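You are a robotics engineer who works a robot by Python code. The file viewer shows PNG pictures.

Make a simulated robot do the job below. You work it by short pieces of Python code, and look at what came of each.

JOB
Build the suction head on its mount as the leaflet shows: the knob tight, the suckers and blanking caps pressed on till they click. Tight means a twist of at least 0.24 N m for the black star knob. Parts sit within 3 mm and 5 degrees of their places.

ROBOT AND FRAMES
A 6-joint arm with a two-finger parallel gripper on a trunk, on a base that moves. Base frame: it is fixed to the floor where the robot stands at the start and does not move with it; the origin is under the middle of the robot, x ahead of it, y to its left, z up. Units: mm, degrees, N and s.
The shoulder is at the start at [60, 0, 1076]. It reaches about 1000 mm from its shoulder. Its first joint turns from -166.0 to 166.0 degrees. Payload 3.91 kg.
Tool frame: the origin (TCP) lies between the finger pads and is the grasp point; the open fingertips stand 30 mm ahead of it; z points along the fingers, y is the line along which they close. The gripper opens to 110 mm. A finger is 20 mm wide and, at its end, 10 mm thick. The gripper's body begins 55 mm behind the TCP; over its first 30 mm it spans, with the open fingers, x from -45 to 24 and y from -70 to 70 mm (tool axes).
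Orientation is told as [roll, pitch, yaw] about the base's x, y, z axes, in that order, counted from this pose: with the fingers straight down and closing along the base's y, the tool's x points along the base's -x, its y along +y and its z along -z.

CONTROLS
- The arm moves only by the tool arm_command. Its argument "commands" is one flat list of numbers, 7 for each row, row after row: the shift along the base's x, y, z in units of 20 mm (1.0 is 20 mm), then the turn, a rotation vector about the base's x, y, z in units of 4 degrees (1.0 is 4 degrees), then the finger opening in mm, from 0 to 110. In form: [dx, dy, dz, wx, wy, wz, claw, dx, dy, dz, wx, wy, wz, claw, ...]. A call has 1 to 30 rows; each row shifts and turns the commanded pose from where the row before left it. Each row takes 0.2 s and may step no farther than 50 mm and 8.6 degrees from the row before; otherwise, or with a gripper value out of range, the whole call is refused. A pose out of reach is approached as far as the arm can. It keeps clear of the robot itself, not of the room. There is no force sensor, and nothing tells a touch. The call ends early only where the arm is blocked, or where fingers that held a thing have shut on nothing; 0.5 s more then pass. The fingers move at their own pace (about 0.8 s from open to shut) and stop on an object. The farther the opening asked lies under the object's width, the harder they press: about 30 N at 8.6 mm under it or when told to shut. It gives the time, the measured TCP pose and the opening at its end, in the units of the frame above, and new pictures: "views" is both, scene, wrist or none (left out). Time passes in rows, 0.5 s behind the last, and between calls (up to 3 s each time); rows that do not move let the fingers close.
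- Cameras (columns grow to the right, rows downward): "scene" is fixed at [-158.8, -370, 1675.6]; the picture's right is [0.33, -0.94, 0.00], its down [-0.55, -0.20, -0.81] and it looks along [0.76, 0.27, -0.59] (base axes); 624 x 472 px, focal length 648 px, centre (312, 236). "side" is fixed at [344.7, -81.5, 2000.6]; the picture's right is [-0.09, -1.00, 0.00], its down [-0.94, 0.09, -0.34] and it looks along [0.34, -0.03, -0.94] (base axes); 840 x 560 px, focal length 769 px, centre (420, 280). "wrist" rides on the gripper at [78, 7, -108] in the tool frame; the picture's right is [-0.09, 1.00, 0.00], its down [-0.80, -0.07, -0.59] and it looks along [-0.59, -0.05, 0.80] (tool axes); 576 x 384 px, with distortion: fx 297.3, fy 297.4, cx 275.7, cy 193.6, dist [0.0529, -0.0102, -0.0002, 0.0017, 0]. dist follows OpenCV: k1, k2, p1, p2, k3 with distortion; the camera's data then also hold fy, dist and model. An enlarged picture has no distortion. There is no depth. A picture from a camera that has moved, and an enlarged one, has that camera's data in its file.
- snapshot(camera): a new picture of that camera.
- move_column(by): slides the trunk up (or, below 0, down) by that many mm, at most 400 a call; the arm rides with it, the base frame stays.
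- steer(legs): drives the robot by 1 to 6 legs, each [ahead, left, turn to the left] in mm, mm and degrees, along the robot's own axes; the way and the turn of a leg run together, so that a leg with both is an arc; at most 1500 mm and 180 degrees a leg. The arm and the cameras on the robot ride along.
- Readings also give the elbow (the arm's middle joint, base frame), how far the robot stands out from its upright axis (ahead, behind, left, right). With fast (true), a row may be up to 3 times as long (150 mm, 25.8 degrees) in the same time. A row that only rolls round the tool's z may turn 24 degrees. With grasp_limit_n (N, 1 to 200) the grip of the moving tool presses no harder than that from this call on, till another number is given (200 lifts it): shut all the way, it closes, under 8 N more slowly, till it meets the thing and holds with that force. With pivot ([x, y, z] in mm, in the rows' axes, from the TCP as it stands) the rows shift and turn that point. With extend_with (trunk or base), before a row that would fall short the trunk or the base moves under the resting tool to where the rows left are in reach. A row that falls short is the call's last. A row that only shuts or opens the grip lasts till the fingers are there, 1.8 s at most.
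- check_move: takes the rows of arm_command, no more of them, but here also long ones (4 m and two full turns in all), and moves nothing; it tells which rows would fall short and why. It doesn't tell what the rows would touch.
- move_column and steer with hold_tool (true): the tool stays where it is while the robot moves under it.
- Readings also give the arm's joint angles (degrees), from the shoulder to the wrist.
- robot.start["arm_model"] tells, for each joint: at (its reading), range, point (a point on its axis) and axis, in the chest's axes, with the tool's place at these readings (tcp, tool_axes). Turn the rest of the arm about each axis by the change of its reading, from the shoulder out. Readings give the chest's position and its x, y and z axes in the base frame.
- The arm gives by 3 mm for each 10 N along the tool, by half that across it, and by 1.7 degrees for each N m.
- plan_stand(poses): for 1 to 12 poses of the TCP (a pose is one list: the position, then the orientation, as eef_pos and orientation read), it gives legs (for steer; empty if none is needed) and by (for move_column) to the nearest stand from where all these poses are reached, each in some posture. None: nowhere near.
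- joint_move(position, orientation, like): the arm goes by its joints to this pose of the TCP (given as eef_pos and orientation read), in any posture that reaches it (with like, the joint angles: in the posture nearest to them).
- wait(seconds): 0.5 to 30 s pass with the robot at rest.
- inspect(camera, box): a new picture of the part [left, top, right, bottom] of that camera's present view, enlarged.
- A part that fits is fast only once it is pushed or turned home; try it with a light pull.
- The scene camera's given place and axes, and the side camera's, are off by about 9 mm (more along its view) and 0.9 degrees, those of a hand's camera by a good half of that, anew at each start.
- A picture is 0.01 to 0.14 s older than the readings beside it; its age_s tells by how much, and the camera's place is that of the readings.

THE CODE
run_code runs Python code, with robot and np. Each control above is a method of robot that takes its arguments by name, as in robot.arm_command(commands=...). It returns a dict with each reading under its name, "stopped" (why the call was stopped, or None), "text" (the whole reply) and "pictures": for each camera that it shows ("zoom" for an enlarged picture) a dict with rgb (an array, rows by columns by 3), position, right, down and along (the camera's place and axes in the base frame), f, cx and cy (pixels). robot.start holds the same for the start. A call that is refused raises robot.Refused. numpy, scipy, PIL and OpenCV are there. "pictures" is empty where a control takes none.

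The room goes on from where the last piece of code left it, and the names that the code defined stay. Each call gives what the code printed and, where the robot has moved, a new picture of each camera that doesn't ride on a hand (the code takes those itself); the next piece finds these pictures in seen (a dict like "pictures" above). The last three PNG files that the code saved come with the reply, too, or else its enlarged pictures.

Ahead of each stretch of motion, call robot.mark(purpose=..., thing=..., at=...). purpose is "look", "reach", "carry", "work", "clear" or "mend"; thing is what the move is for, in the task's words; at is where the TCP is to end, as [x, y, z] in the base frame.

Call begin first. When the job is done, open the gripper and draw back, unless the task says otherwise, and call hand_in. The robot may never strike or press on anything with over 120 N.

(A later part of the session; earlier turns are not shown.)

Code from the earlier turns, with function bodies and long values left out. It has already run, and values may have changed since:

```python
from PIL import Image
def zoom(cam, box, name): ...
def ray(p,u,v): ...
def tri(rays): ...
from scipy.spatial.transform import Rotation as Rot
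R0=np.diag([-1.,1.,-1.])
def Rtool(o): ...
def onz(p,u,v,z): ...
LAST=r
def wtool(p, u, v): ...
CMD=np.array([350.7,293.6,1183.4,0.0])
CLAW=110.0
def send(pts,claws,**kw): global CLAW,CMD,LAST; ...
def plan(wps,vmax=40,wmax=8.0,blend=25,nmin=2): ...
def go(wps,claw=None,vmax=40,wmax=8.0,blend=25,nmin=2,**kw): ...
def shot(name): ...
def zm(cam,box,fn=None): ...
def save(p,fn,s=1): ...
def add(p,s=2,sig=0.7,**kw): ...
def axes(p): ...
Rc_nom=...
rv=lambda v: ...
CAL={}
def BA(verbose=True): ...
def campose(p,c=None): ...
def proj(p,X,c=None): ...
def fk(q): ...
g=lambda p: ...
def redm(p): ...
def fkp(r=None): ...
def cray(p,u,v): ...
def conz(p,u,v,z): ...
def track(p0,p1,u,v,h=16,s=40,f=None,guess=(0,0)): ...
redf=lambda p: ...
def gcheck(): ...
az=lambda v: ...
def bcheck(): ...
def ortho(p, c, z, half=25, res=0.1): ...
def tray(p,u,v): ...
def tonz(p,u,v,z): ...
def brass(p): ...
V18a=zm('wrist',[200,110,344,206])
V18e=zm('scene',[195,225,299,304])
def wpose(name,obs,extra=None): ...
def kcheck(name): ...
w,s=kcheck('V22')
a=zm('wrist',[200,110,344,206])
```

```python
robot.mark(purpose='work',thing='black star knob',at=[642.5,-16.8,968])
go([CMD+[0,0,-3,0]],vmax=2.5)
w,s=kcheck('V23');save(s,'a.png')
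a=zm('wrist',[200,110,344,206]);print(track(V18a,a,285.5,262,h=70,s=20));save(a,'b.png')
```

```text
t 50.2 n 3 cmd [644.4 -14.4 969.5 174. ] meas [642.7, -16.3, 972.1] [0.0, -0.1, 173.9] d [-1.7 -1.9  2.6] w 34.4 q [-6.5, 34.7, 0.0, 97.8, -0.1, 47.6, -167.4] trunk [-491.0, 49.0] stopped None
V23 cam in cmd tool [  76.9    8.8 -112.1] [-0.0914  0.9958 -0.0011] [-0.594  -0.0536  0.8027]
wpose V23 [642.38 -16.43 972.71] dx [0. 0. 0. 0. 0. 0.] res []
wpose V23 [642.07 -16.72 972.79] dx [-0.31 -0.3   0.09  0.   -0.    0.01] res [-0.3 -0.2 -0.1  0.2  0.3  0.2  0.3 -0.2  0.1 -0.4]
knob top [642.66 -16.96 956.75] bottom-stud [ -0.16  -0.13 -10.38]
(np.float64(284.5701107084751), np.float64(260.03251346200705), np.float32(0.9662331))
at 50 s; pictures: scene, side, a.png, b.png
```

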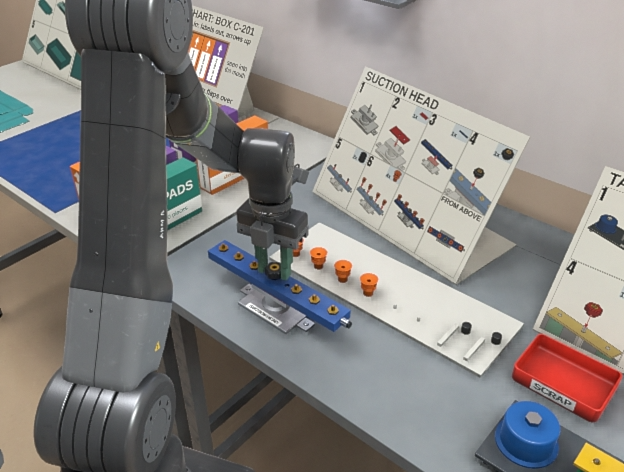

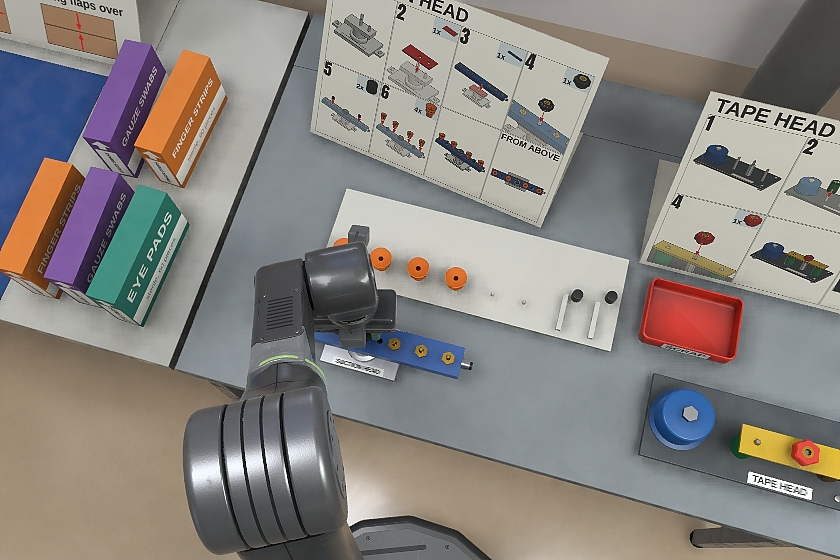

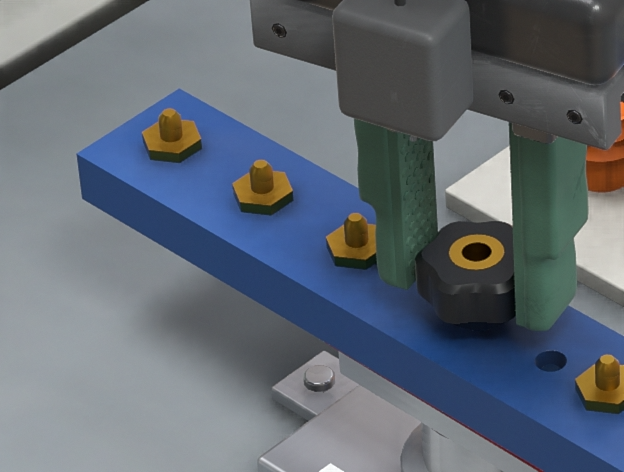

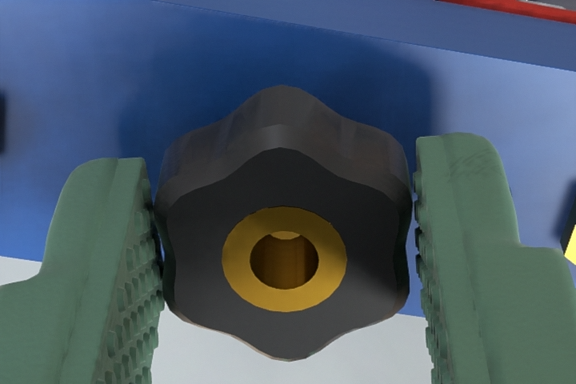

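```python
KT=np.array([0.9,0.1,16.05])
def turn(deg,dz=0,step=8.4,**kw):
    n=int(np.ceil(abs(deg)/step));c=CMD[:3]+Rtool([0,0,CMD[3]])@KT;pts=[]
    for i in range(1,n+1):
        y=CMD[3]+deg*i/n;pts.append([*(c+[0,0,dz*i/n]-Rtool([0,0,y])@KT),y])
    r=send(pts,[CLAW]*n,**kw)
    R=fk(r['joint angles'])[1];print('fk',fkp().round(1),Rot.from_matrix(R@R0).as_euler('xyz',degrees=True).round(2))
turn(-180,-0.5)
shot('V24');a=zm('wrist',[200,110,344,206]);print(track(V18a,a,285.5,262,h=70,s=20));save(a,'b.png')
s=zm('scene',[195,225,299,304],'a.png')
```

```text
t 55.0 n 22 cmd [646.2 -14.8 969.   -6. ] meas [644.4, -16.4, 971.2] [0.0, 0.0, -5.5] d [-1.8 -1.6  2.2] w 34.4 q [-6.4, 34.9, 0.0, 97.6, 0.0, 47.5, 11.9] trunk [-491.0, 49.0] stopped None
fk [643.5 -17.2 971.7] [ 0.04  0.01 -5.49]
V24 cam in cmd tool [  78.8    3.6 -112. ] [-8.200e-02  9.966e-01 -7.000e-04] [-0.592  -0.0482  0.8044]
(np.float64(284.4292307421565), np.float64(259.57369300723076), np.float32(0.75625235))
at 55 s; pictures: scene, side, b.png, a.png
```

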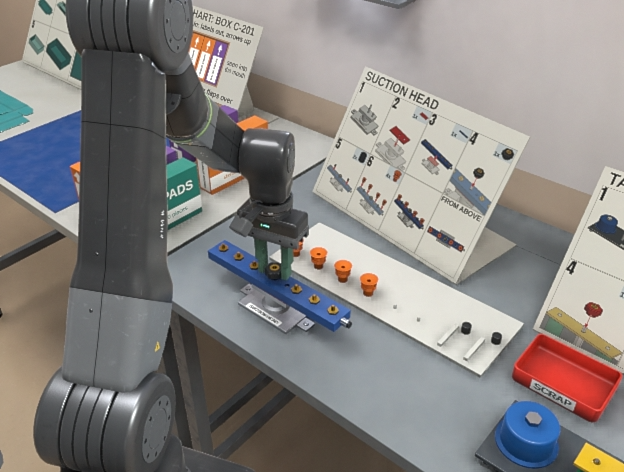

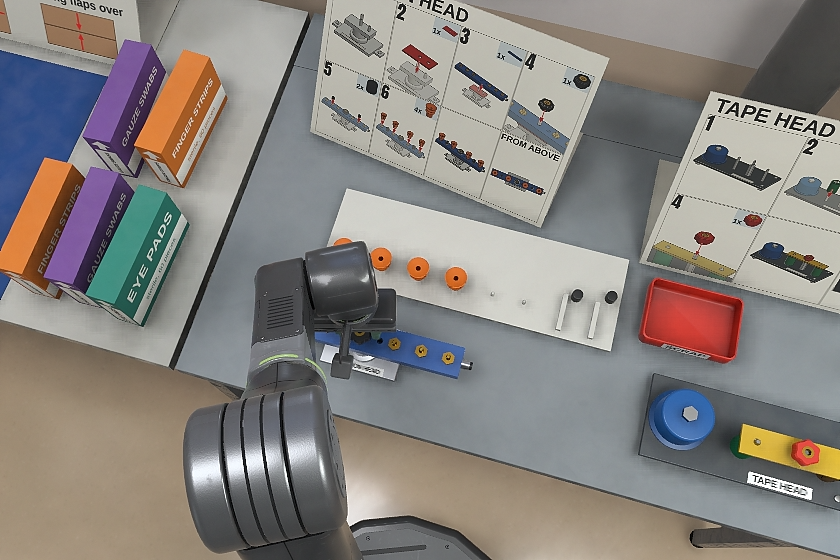

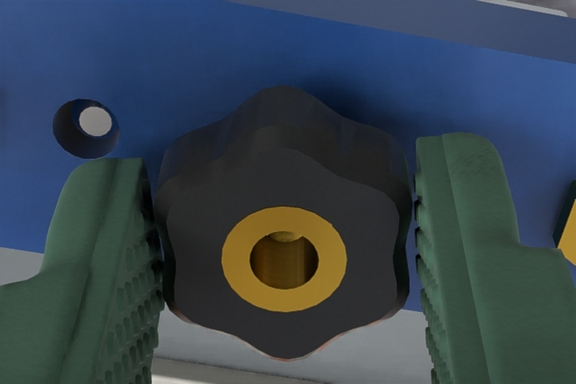

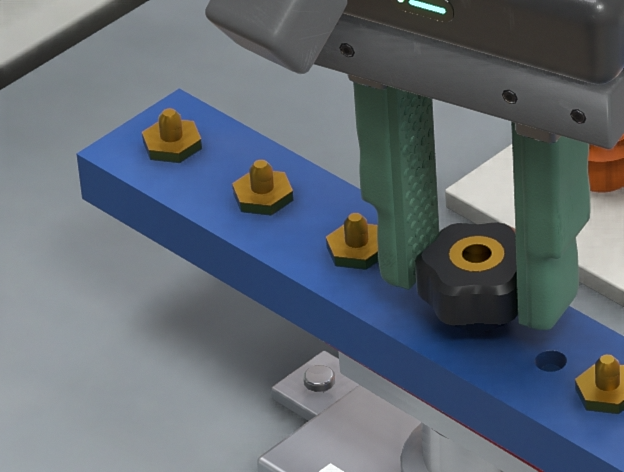

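```python
def kz():
    s=zm('scene',[195,225,299,304]);a=proj(V18e,CAL['P']['K']);X=np.r_[CAL['P']['stud_top'][:2],955]
    b=[e for e in brass(s) if np.linalg.norm(e[0]-proj(s,X))<15]
    u=track(V18e,s,*a,h=22,s=15,guess=proj(s,X)-a)
    x,e=tri([cray(s,*u[:2]),(X,np.array([0,0,1.]))]);print('knob top z',x[2].round(2),round(e[0],2),round(float(u[2]),2),b)
    return s
kz()
turn(-157,-0.4)
shot('V25');a=zm('wrist',[200,110,344,206]);save(a,'b.png')
s=kz()
s=zm('scene',[250,250,302,289]);Image.fromarray(s['rgb']).point(lambda v:255*(v/255)**0.5).save('a.png')
Image.fromarray(V18e['rgb'][150:350,390:590]).point(lambda v:255*(v/255)**0.5).resize((800,800),Image.LANCZOS).save('c.png')
```

```text
knob top z 955.94 0.03 0.98 [(array([476.77401733, 253.76579285]), (35.20856857299805, 55.00524139404297))]
t 59.1 n 19 cmd [ 644.4  -14.8  968.6 -163. ] meas [643.0, -17.6, 971.5] [0.2, 0.0, -162.9] d [-1.4 -2.8  2.9] w 34.4 q [-6.6, 34.8, 0.0, 97.9, -0.2, 47.3, 169.5] trunk [-491.0, 49.0] stopped None
fk [642.1 -16.3 971.4] [ 1.1000e-01 -2.0000e-02 -1.6276e+02]
V25 cam in cmd tool [  75.3    8.  -110.5] [-0.0864  0.9963 -0.0027] [-0.5932 -0.0493  0.8035]
knob top z 955.34 0.02 0.98 [(array([476.72039795, 255.112854  ]), (35.18228530883789, 55.03703689575195))]
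at 59 s; pictures: scene, side, b.png, a.png, c.png
```

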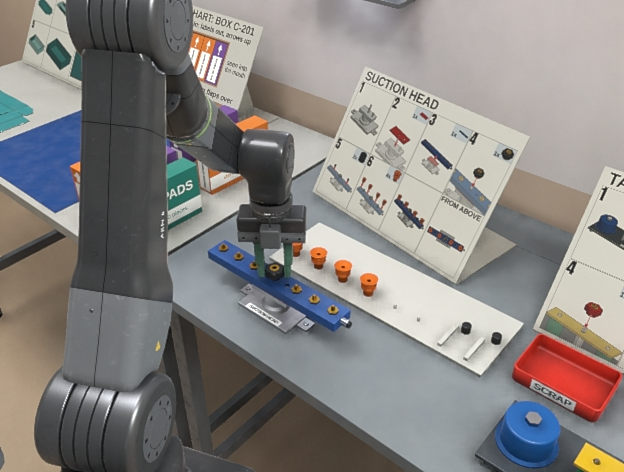

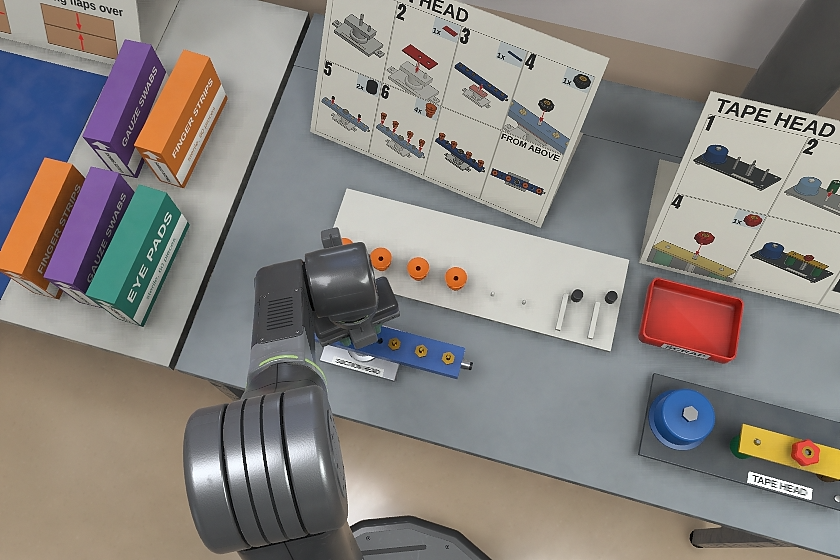

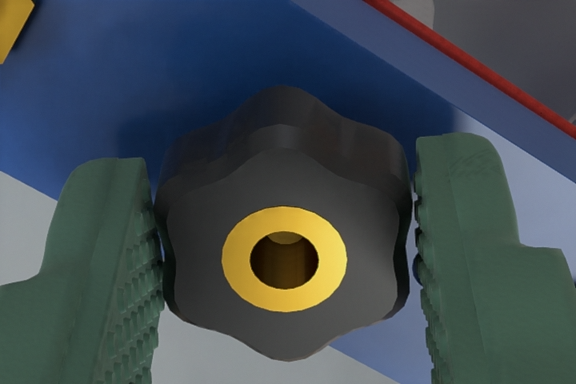

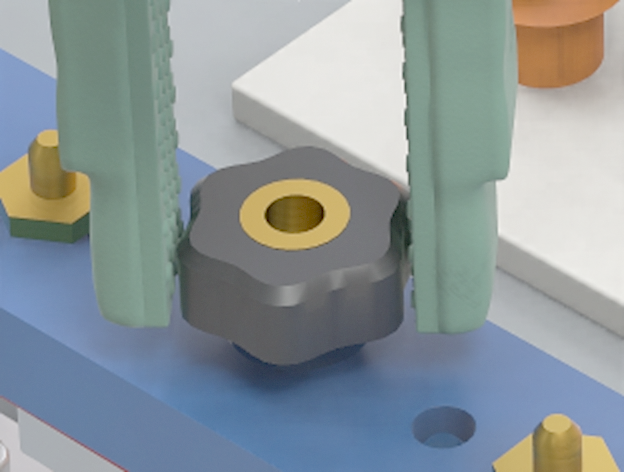

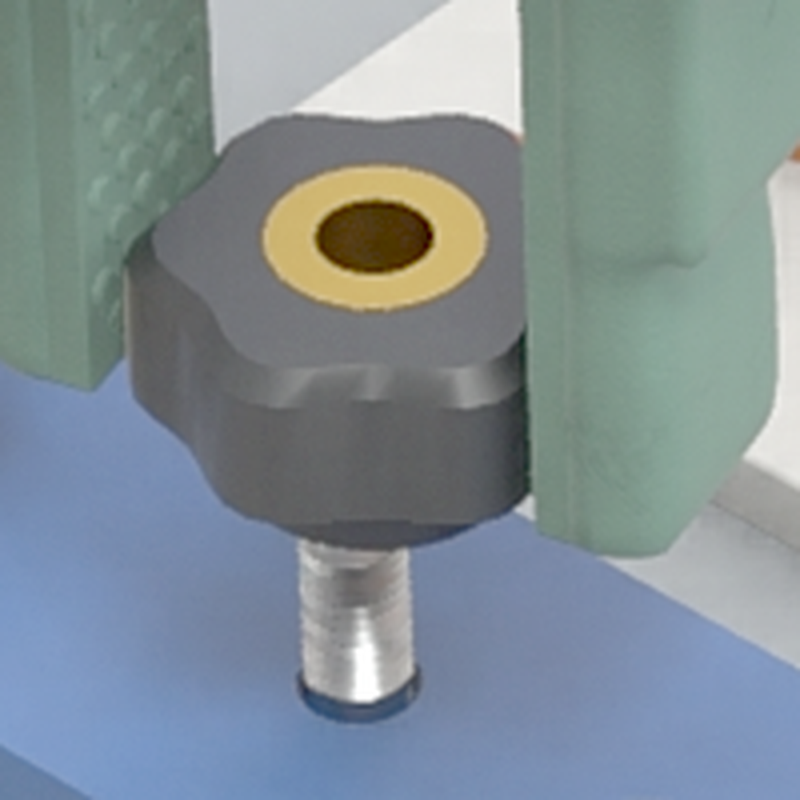

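```python
def rewind(z,yaw1=174,xy=(645.0,-14.7)):
    y0=CMD[3];n=int(np.ceil((yaw1-y0)/23.5))
    pts=[[*xy,z,y0]]*2+[[*xy,z,y0+(yaw1-y0)*i/n] for i in range(1,n+1)]
    send(pts,[46]*len(pts))
rewind(971.5)
shot('V26');a=zm('wrist',[200,110,344,206]);save(a,'b.png')
u=track(V18a,a,285.5,262,h=70,s=40);print(u,fkp(),tonz(a,u[0],u[1],fkp()[2]-955.3))
s=kz()
```

```text
t 62.9 n 17 cmd [645.  -14.7 971.5 174. ] meas [642.8, -16.5, 972.1] [0.2, -0.2, 174.5] d [-2.2 -1.8  0.6] w 46.3 q [-6.6, 34.7, 0.0, 97.8, -0.3, 47.7, -167.9] trunk [-491.0, 49.0] stopped None
V26 cam in cmd tool [  76.     8.1 -109. ] [-0.0794  0.9968 -0.0038] [-0.5949 -0.0444  0.8026]
(np.float64(287.20336976647377), np.float64(255.1241270005703), np.float32(0.91108936)) [641.78728402 -16.57770616 972.65580841] [ 0.82480098  0.40556112 17.35580841]
knob top z 955.36 0.03 0.98 [(array([476.80090332, 255.11296082]), (35.1523551940918, 55.2675666809082))]
at 63 s; pictures: scene, side, b.png
```

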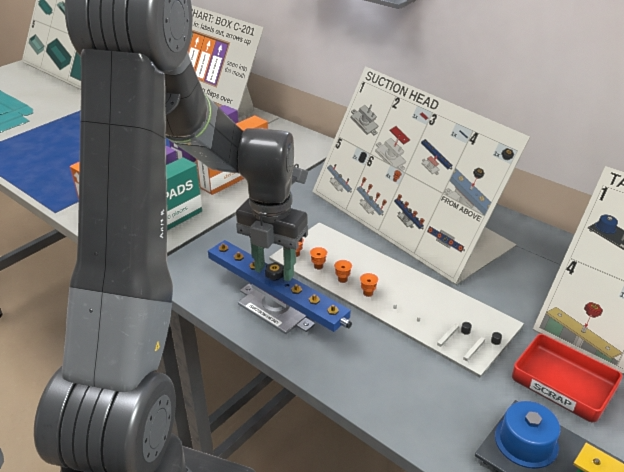

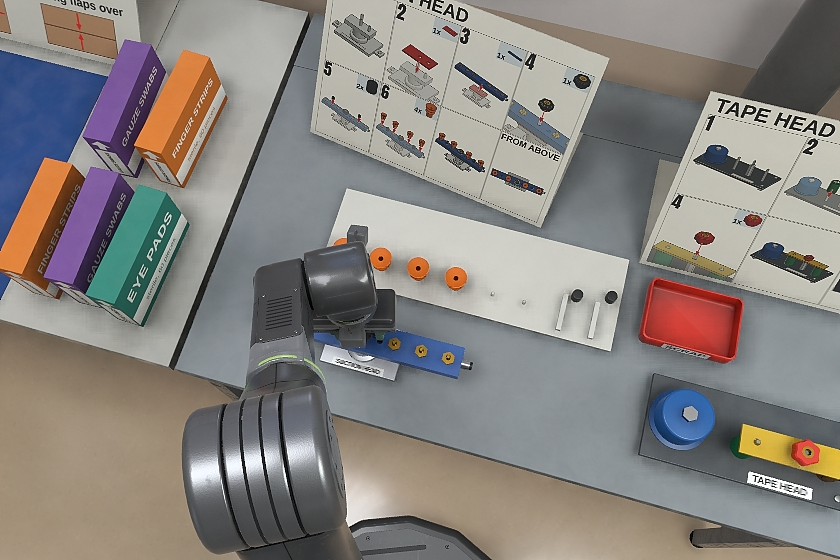

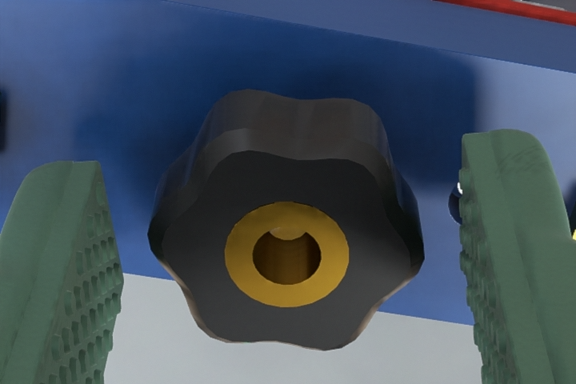

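```python
def roll(deg,step=20,**kw):
    n=int(np.ceil(abs(deg)/step));r=send([CMD+[0,0,0,deg*i/n] for i in range(1,n+1)],[CLAW]*n,**kw)
    R=fk(r['joint angles'])[1];print('fk',fkp().round(1),Rot.from_matrix(R@R0).as_euler('xyz',degrees=True).round(2))
q=CMD+[0.7,-0.3,0,0]
send([q,q],[46,0],grasp_limit_n=18)
shot('V27');a0=zm('wrist',[200,110,344,206]);save(a0,'a.png')
n=17;q=CMD+[0,0,-0.8,0]
send([q]+[q+[0,0,0,-337*i/n] for i in range(1,n+1)],[0]*(n+1))
shot('V28');a=zm('wrist',[200,110,344,206]);save(a,'b.png')
s=kz()
```

```text
t 64.0 n 2 cmd [645.7 -15.  971.5 174. ] meas [643.2, -16.8, 972.4] [0.1, 0.0, 173.6] d [-2.5 -1.8  0.9] w 32.5 q [-6.5, 34.7, 0.0, 97.7, -0.1, 47.7, -167.4] trunk [-491.0, 49.0] stopped None
V27 cam in cmd tool [  75.2    8.2 -109.8] [-0.0907  0.9958 -0.0039] [-0.5934 -0.051   0.8032]
t 68.0 n 18 cmd [ 645.7  -15.   970.7 -163. ] meas [642.6, -16.8, 972.0] [-0.1, -0.3, -163.1] d [-3.1 -1.8  1.3] w 32.8 q [-6.5, 34.9, 0.0, 97.6, 0.0, 47.8, 169.4] trunk [-491.0, 49.0] stopped None
V28 cam in cmd tool [  76.     8.4 -109.2] [-0.0887  0.9961  0.0012] [-0.5979 -0.0543  0.7998]
knob top z 954.21 0.03 0.96 [(array([476.96084595, 258.18600464]), (35.10515594482422, 55.09282684326172))]
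at 68 s; pictures: scene, side, a.png, b.png
```

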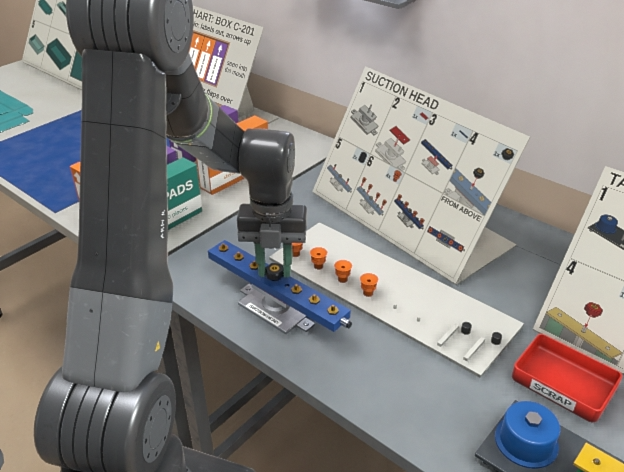

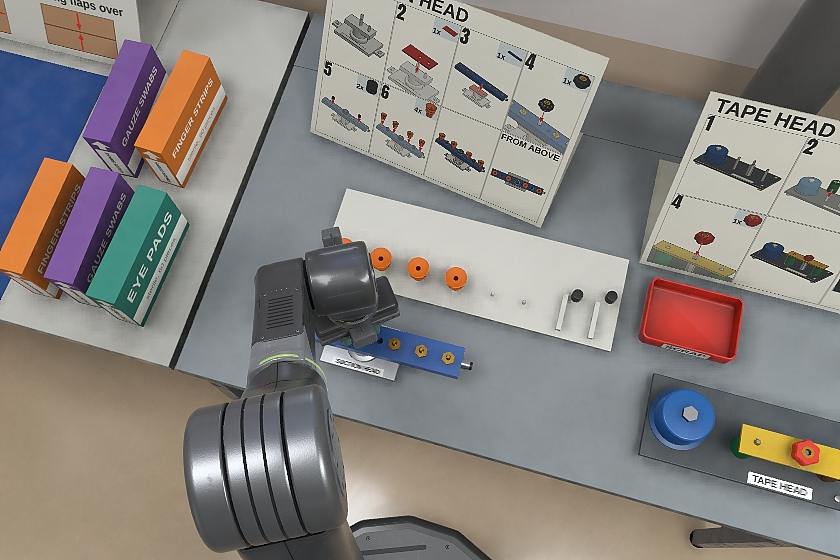

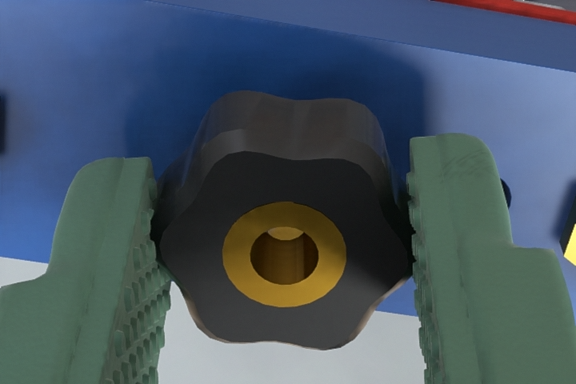

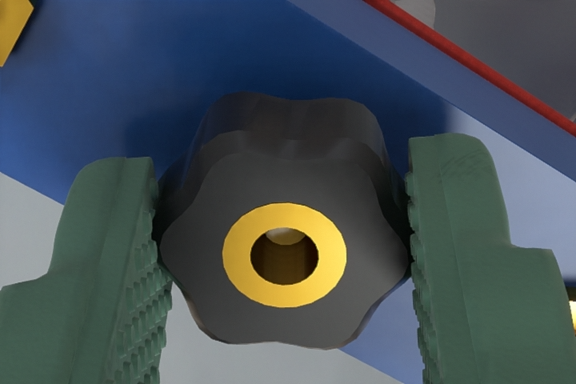

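```python
rewind(970.0,xy=(645.7,-15.0))
send([CMD],[0],grasp_limit_n=18)
shot('V29');a0=zm('wrist',[200,110,344,206]);save(a0,'a.png')
n=7;q=CMD+[0,0,-0.5,0]
send([q]+[q+[0,0,0,-120*i/n] for i in range(1,n+1)],[0]*(n+1))
shot('V30');a=zm('wrist',[200,110,344,206]);save(a,'b.png')
s=kz()
```

```text
t 72.1 n 17 cmd [645.7 -15.  970.  174. ] meas [645.0, -17.1, 969.7] [0.0, -0.2, 174.3] d [-0.7 -2.1 -0.3] w 46.4 q [-6.4, 35.1, 0.0, 97.6, -0.1, 47.4, -168.0] trunk [-491.0, 49.0] stopped None
t 73.2 n 1 cmd [645.7 -15.  970.  174. ] meas [644.3, -16.6, 971.2] [0.1, -0.2, 174.3] d [-1.4 -1.6  1.2] w 33.3 q [-6.4, 35.0, 0.0, 97.5, 0.0, 47.6, -168.0] trunk [-491.0, 49.0] stopped None
V29 cam in cmd tool [  76.4    8.5 -109.2] [-0.0833  0.9966 -0.0023] [-0.5967 -0.048   0.8011]
t 75.3 n 8 cmd [645.7 -15.  969.5  54. ] meas [642.5, -17.1, 969.8] [0.1, -0.1, 54.0] d [-3.2 -2.1  0.3] w 33.3 q [-6.4, 35.0, 0.0, 97.8, 0.1, 47.2, -47.9] trunk [-491.0, 49.0] stopped None
V30 cam in cmd tool [  81.1    7.5 -110.1] [-8.660e-02  9.962e-01 -2.000e-04] [-0.5932 -0.0514  0.8035]
knob top z 953.78 0.03 0.96 [(array([476.90316772, 259.34606934]), (35.33210372924805, 54.70967102050781))]
at 75 s; pictures: scene, side, a.png, b.png
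```

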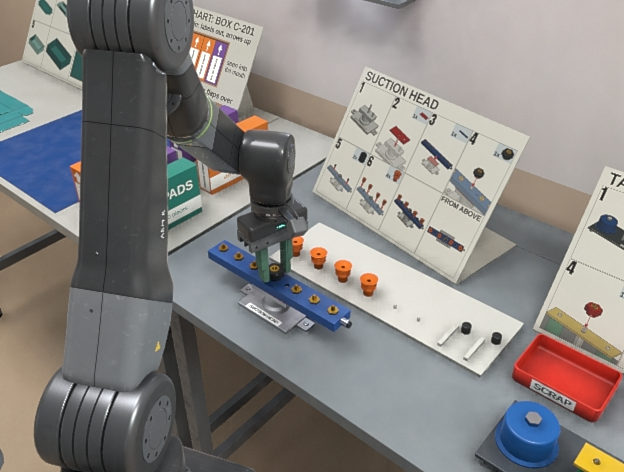

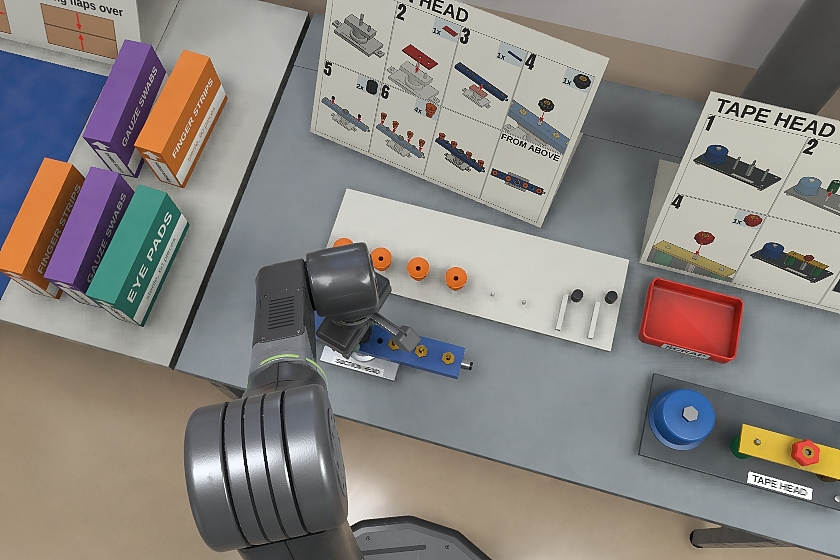

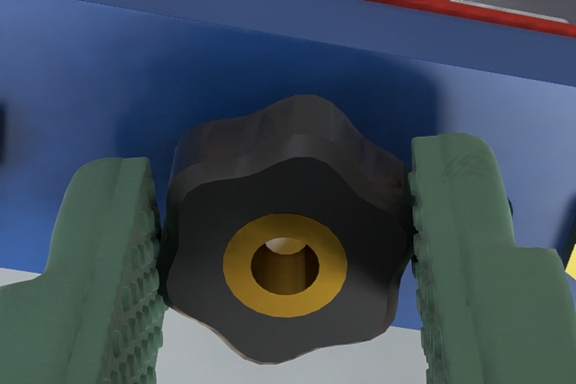

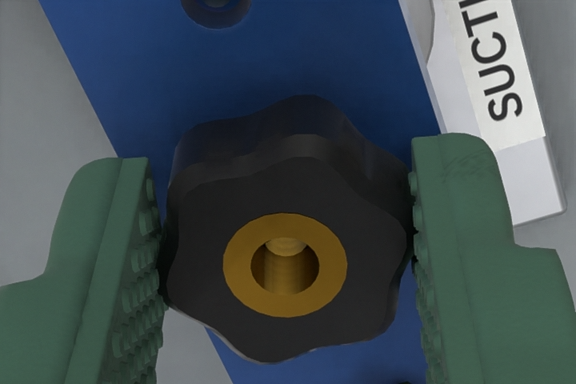

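```python
def kstep(deg,name,dz=-0.15,step=15):
    n=int(np.ceil(abs(deg)/step));w0=LAST['width']
    r=send([CMD+[0,0,0,deg*i/n] for i in range(1,n+1)],[0]*n)
    p=shot(name);y2=Rot.from_matrix(axes(p)@Rc_nom.T@R0).as_euler('xyz',degrees=True)[2]
    y3=Rot.from_matrix(fk(r['joint angles'])[1]@R0).as_euler('xyz',degrees=True)[2]
    lag=np.mean([r['orientation'][2],y2,y3])-CMD[3];print('lag',round(lag,2),'dw',round(r['width']-w0,2))
    kz();return lag,r['width']-w0,r['stopped']
for i in range(4):
    lag,dw,st=kstep(-45,'V31_%d'%i)
    if lag>0.7 or abs(dw)>0.5 or st:break
a=zm('wrist',[200,110,344,206]);save(a,'b.png')
```

```text
t 76.3 n 3 cmd [645.7 -15.  969.5   9. ] meas [642.3, -16.7, 969.7] [0.1, 0.0, 9.1] d [-3.4 -1.7  0.2] w 33.3 q [-6.4, 34.9, 0.0, 97.9, 0.1, 47.2, -2.8] trunk [-491.0, 49.0] stopped None
V31_0 cam in cmd tool [  81.1    6.1 -108.2] [-8.85e-02  9.96e-01 -6.00e-04] [-0.5915 -0.0521  0.8046]
lag 0.06 dw 0.0
knob top z 953.65 0.03 0.95 [(array([477.03720093, 259.83944702]), (35.173492431640625, 55.05812072753906))]
t 77.2 n 3 cmd [645.7 -15.  969.5 -36. ] meas [643.1, -16.7, 970.6] [0.1, 0.1, -35.8] d [-2.6 -1.7  1.1] w 33.3 q [-6.4, 35.0, 0.0, 97.8, 0.2, 47.2, 42.0] trunk [-491.0, 49.0] stopped None
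V31_1 cam in cmd tool [  78.9    2.6 -108.9] [-0.0863  0.9962 -0.0024] [-0.5907 -0.0493  0.8054]
lag 0.18 dw 0.0
knob top z 953.39 0.03 0.52 [(array([467.20309448, 260.74246216]), (29.52804183959961, 31.1065616607666))]
t 78.2 n 3 cmd [645.7 -15.  969.5 -81. ] meas [643.5, -16.5, 970.5] [0.1, 0.1, -80.8] d [-2.2 -1.5  1. ] w 33.3 q [-6.4, 35.0, 0.0, 97.8, 0.2, 47.1, 87.0] trunk [-491.0, 49.0] stopped None
V31_2 cam in cmd tool [  76.8    3.4 -108.5] [-0.0853  0.9964 -0.0026] [-0.5912 -0.0485  0.8051]
lag 0.2 dw 0.0
knob top z 951.58 1.31 0.18 []
t 79.7 n 3 cmd [ 645.7  -15.   969.5 -126. ] meas [643.3, -16.1, 968.9] [0.2, 0.0, -125.7] d [-2.4 -1.1 -0.6] w 33.3 q [-6.5, 35.0, 0.0, 97.9, 0.0, 47.0, 132.1] trunk [-491.0, 49.0] stopped None
V31_3 cam in cmd tool [  74.7    5.  -109. ] [-8.370e-02  9.965e-01 -8.000e-04] [-0.5917 -0.049   0.8047]
lag 0.31 dw 0.0
knob top z 953.16 0.03 0.92 [(array([476.99417114, 260.99490356]), (35.191986083984375, 54.74950408935547))]
at 80 s; pictures: scene, side, b.png
```

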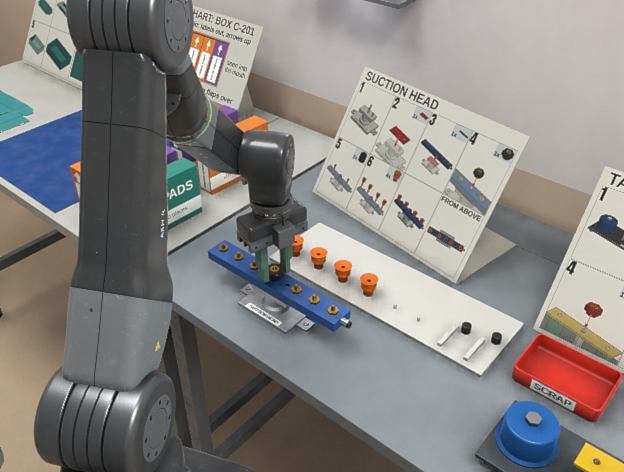

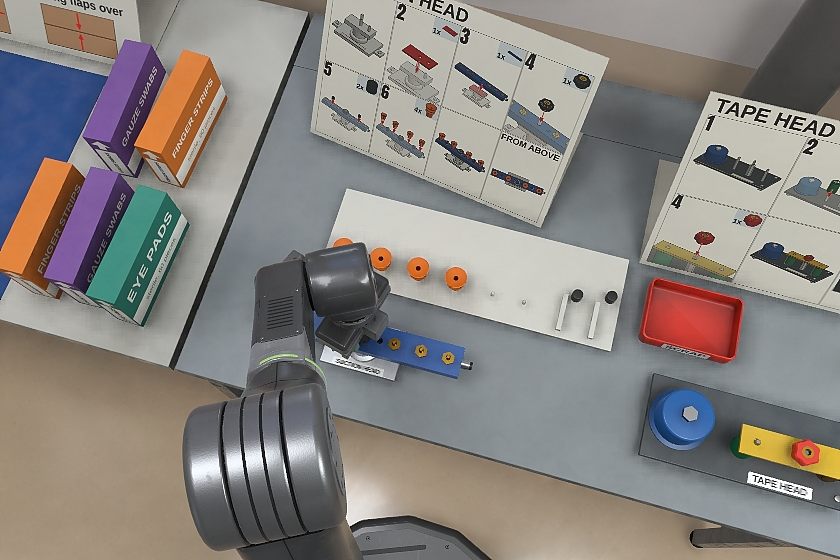

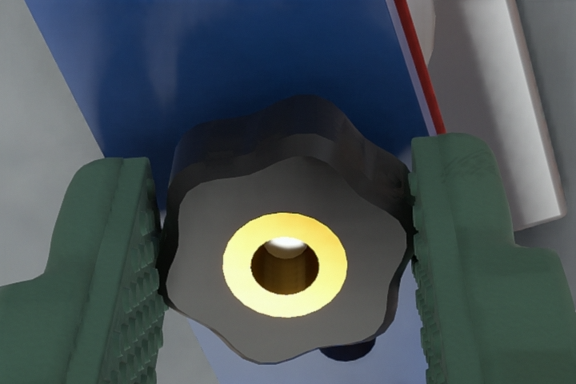

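```python
kstep(-37,'V32')
a=zm('wrist',[200,110,344,206]);save(a,'b.png')
s=zm('scene',[250,250,302,289]);Image.fromarray(s['rgb']).point(lambda v:255*(v/255)**0.5).save('a.png')
```

```text
t 80.7 n 3 cmd [ 645.7  -15.   969.5 -163. ] meas [643.5, -16.4, 968.8] [0.1, 0.0, -162.9] d [-2.2 -1.4 -0.7] w 33.3 q [-6.5, 35.0, 0.0, 97.9, -0.1, 47.0, 169.3] trunk [-491.0, 49.0] stopped None
V32 cam in cmd tool [  75.7    7.1 -108.6] [-0.0872  0.9961 -0.0012] [-0.5919 -0.0508  0.8044]
lag 0.13 dw 0.0
knob top z 953.02 0.03 0.95 [(array([477.10864258, 261.36001587]), (35.34696960449219, 54.862178802490234))]
at 81 s; pictures: scene, side, b.png, a.png
```

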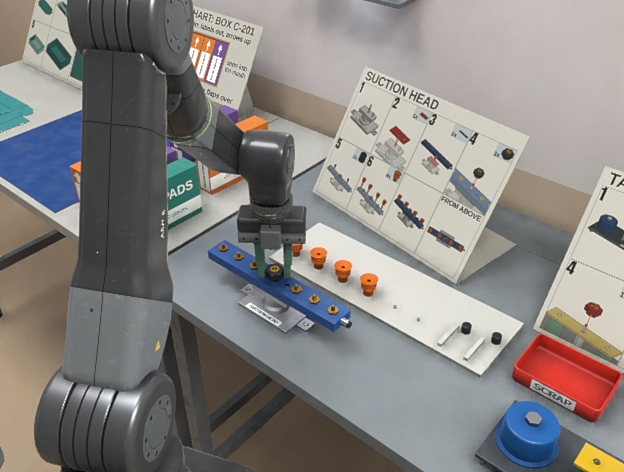

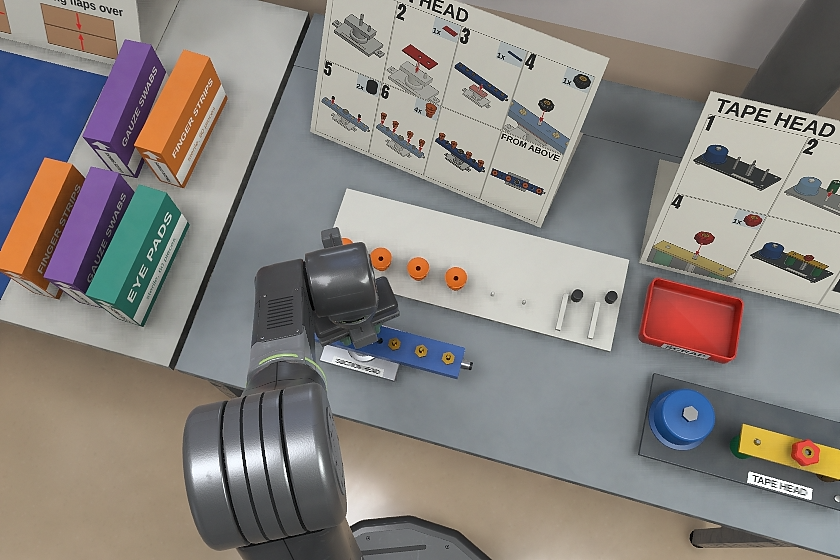

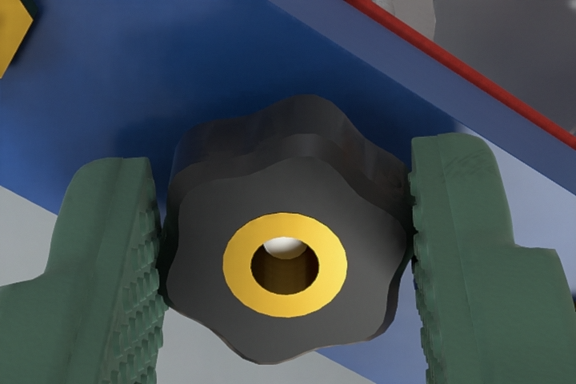

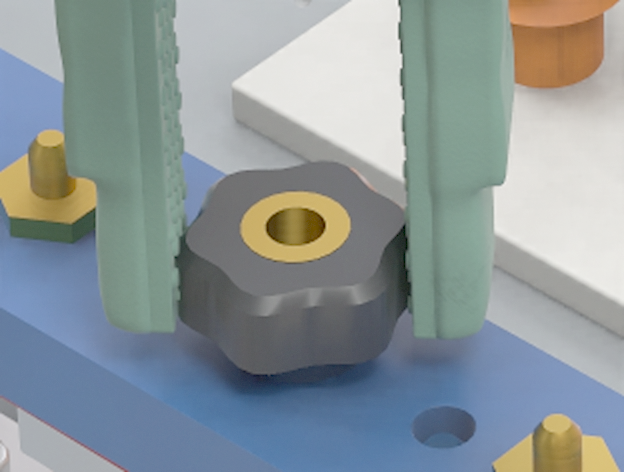

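```python
rewind(969.0,xy=(645.5,-15.0))
send([CMD],[0],grasp_limit_n=18)
shot('V33');a0=zm('wrist',[200,110,344,206]);save(a0,'a.png')
n=17;q=CMD+[0,0,-0.7,0]
send([q]+[q+[0,0,0,-337*i/n] for i in range(1,n+1)],[0]*(n+1))
shot('V34');a=zm('wrist',[200,110,344,206]);save(a,'b.png')
s=kz()
```

```text
t 85.5 n 17 cmd [645.5 -15.  969.  174. ] meas [643.7, -15.6, 969.6] [0.1, -0.3, 174.1] d [-1.8 -0.6  0.6] w 46.2 q [-6.5, 35.0, 0.0, 97.6, -0.1, 47.6, -167.6] trunk [-491.0, 49.0] stopped None
t 86.6 n 1 cmd [645.5 -15.  969.  174. ] meas [642.7, -17.8, 970.5] [0.0, -0.1, 174.2] d [-2.8 -2.8  1.5] w 34.8 q [-6.4, 35.0, 0.0, 97.7, 0.0, 47.4, -167.9] trunk [-491.0, 49.0] stopped None
V33 cam in cmd tool [  75.8    8.6 -110.1] [-8.300e-02  9.965e-01 -1.000e-04] [-0.5935 -0.0493  0.8033]
t 90.7 n 18 cmd [ 645.5  -15.   968.3 -163. ] meas [643.3, -16.2, 969.4] [0.0, 0.0, -162.5] d [-2.2 -1.2  1.1] w 34.5 q [-6.4, 35.1, 0.0, 97.8, -0.1, 47.1, 169.0] trunk [-491.0, 49.0] stopped None
V34 cam in cmd tool [  75.3    6.9 -110. ] [-8.060e-02  9.967e-01  1.000e-04] [-0.5917 -0.048   0.8048]
knob top z 951.86 0.03 0.93 [(array([477.24411011, 264.51049805]), (35.2908821105957, 54.8582878112793))]
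at 91 s; pictures: scene, side, a.png, b.png
```

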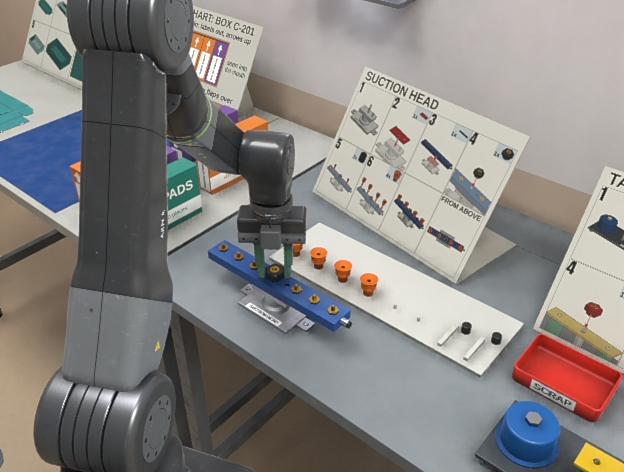

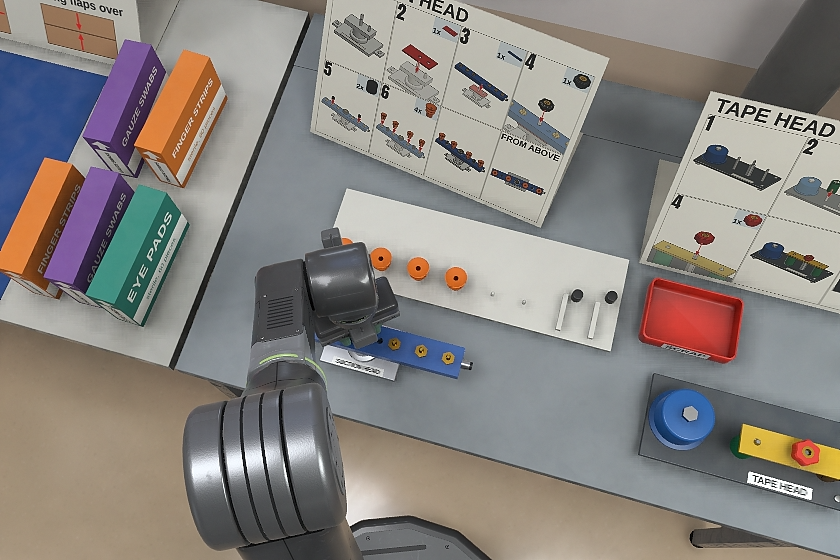

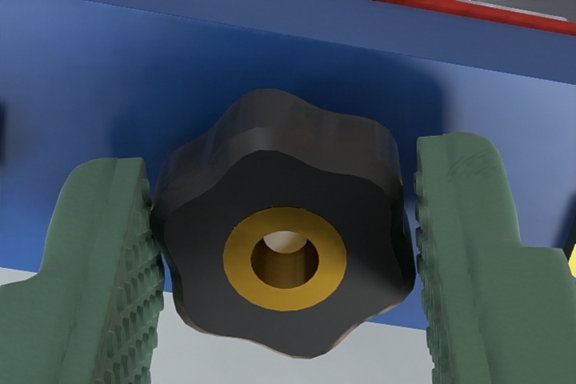

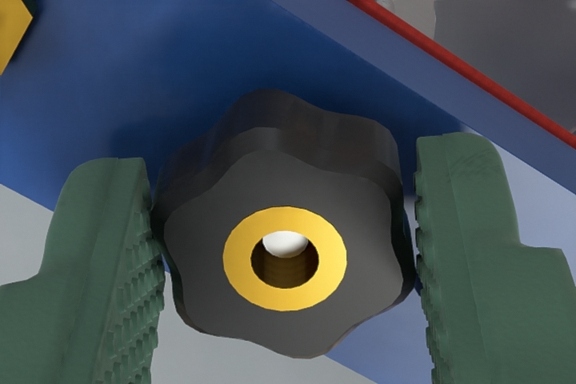

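```python
rewind(968.0,yaw1=112,xy=(645.5,-15.0))
send([CMD],[0],grasp_limit_n=16)
shot('V35');a0=zm('wrist',[200,110,344,206]);save(a0,'a.png')
for i,dg in enumerate([50,25,25,25,25,25,25,25,25,25]):
    lag,dw,st=kstep(-dg,'V36_%d'%i,step=13)
    if lag>0.75 or abs(dw)>0.5 or st:break
a=zm('wrist',[200,110,344,206]);save(a,'b.png')
```

```text
t 94.6 n 14 cmd [645.5 -15.  968.  112. ] meas [643.7, -16.1, 968.5] [0.1, 0.1, 112.3] d [-1.8 -1.1  0.5] w 45.7 q [-6.4, 35.2, 0.0, 97.8, 0.0, 47.1, -106.1] trunk [-491.0, 49.0] stopped None
t 95.7 n 1 cmd [645.5 -15.  968.  112. ] meas [643.3, -15.8, 968.3] [0.3, -0.1, 112.4] d [-2.2 -0.8  0.3] w 30.5 q [-6.5, 35.2, 0.0, 97.7, 0.0, 47.3, -106.0] trunk [-491.0, 49.0] stopped None
V35 cam in cmd tool [  78.3    8.6 -109.9] [-0.08    0.9968 -0.0053] [-0.593  -0.0433  0.8041]
t 97.4 n 4 cmd [645.5 -15.  968.   62. ] meas [643.6, -15.9, 968.1] [0.4, 0.0, 62.5] d [-1.9 -0.9  0.1] w 30.4 q [-6.4, 35.2, 0.0, 97.7, 0.2, 47.3, -56.4] trunk [-491.0, 49.0] stopped None
V36_0 cam in cmd tool [  79.4    6.4 -109.4] [-0.0796  0.9969 -0.0062] [-0.5929 -0.0423  0.8042]
lag 0.54 dw -0.1
knob top z 951.71 0.03 0.86 [(array([478.02050781, 264.85586548]), (35.66555404663086, 51.00532531738281))]
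t 98.3 n 2 cmd [645.5 -15.  968.   37. ] meas [643.7, -16.1, 968.0] [0.3, 0.0, 37.4] d [-1.8 -1.1  0. ] w 30.4 q [-6.3, 35.2, 0.0, 97.7, 0.3, 47.2, -31.4] trunk [-491.0, 49.0] stopped None
V36_1 cam in cmd tool [  79.1    4.9 -108.8] [-0.0804  0.9967 -0.0044] [-0.592  -0.0443  0.8046]
lag 0.44 dw 0.0
knob top z 951.6 0.03 0.93 [(array([477.31106567, 265.12182617]), (35.23783874511719, 54.78418731689453))]
t 99.1 n 2 cmd [645.5 -15.  968.   12. ] meas [643.7, -16.2, 968.0] [0.3, 0.1, 12.3] d [-1.8 -1.2  0. ] w 30.4 q [-6.3, 35.2, 0.0, 97.7, 0.4, 47.2, -6.4] trunk [-491.0, 49.0] stopped None
V36_2 cam in cmd tool [  80.     4.6 -109.3] [-0.0833  0.9966 -0.0049] [-0.5918 -0.0455  0.8048]
lag 0.33 dw 0.0
knob top z 951.53 0.03 0.93 [(array([477.32980347, 265.3805542 ]), (35.43952560424805, 54.71793746948242))]
t 100.2 n 2 cmd [645.5 -15.  968.  -13. ] meas [644.4, -17.3, 968.1] [0.0, 0.0, -12.1] d [-1.1 -2.3  0.1] w 31.7 q [-6.4, 35.2, 0.0, 97.8, 0.0, 47.0, 18.5] trunk [-491.0, 49.0] stopped None
V36_3 cam in cmd tool [  78.6    3.7 -109.5] [-7.160e-02  9.975e-01  3.000e-04] [-0.5928 -0.0428  0.8042]
lag 0.91 dw 1.3
knob top z 951.51 0.03 0.96 [(array([477.38284302, 265.39620972]), (35.45507049560547, 54.427913665771484))]
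at 100 s; pictures: scene, side, a.png, b.png
```

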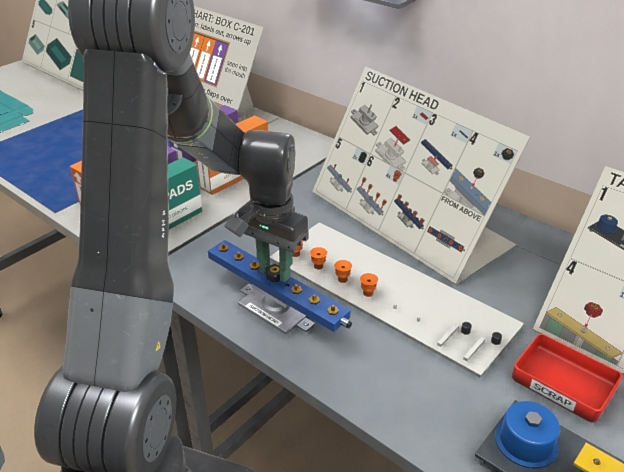

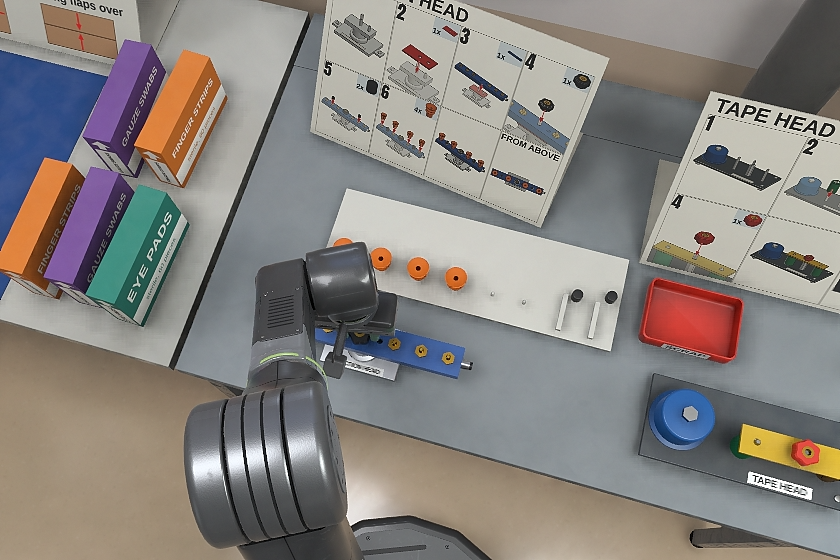

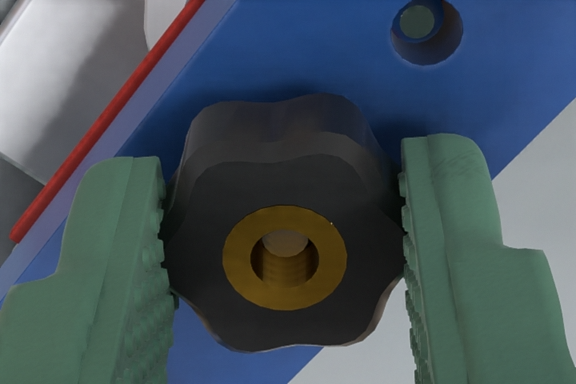

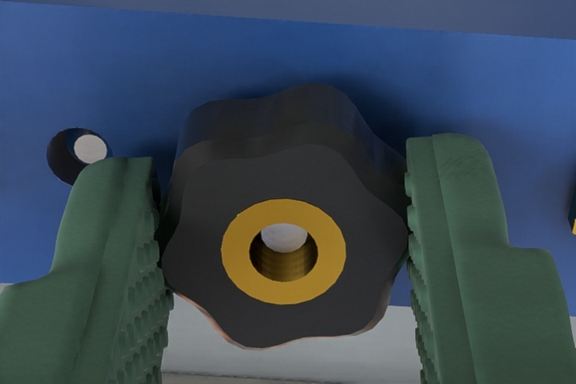

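```python
r=send([CMD,CMD+[0,0,0,-4],CMD+[0,0,0,-8],CMD+[0,0,0,-12]],[0]*4,grasp_limit_n=26)
p=shot('V37');y2=Rot.from_matrix(axes(p)@Rc_nom.T@R0).as_euler('xyz',degrees=True)[2]
y3=Rot.from_matrix(fk(r['joint angles'])[1]@R0).as_euler('xyz',degrees=True)[2]
print(np.array([r['orientation'][2],y2,y3])-CMD[3]);kz()
a=zm('wrist',[200,110,344,206]);save(a,'b.png')
s=zm('scene',[260,260,364,339]);save(s,'a.png')
```

```text
t 101.4 n 4 cmd [645.5 -15.  968.  -25. ] meas [644.2, -17.4, 968.5] [-0.2, 0.2, -23.1] d [-1.3 -2.4  0.5] w 33.2 q [-6.4, 35.2, 0.0, 97.7, -0.2, 47.2, 29.6] trunk [-491.0, 49.0] stopped None
V37 cam in cmd tool [  78.3    1.9 -108.8] [-0.0543  0.9986  0.0032] [-0.5927 -0.0348  0.8047]
[1.9        1.90999662 1.94344832]
knob top z 951.51 0.02 0.92 [(array([475.57510376, 265.47647095]), (36.04207229614258, 48.13844299316406))]
at 101 s; pictures: scene, side, b.png, a.png
```

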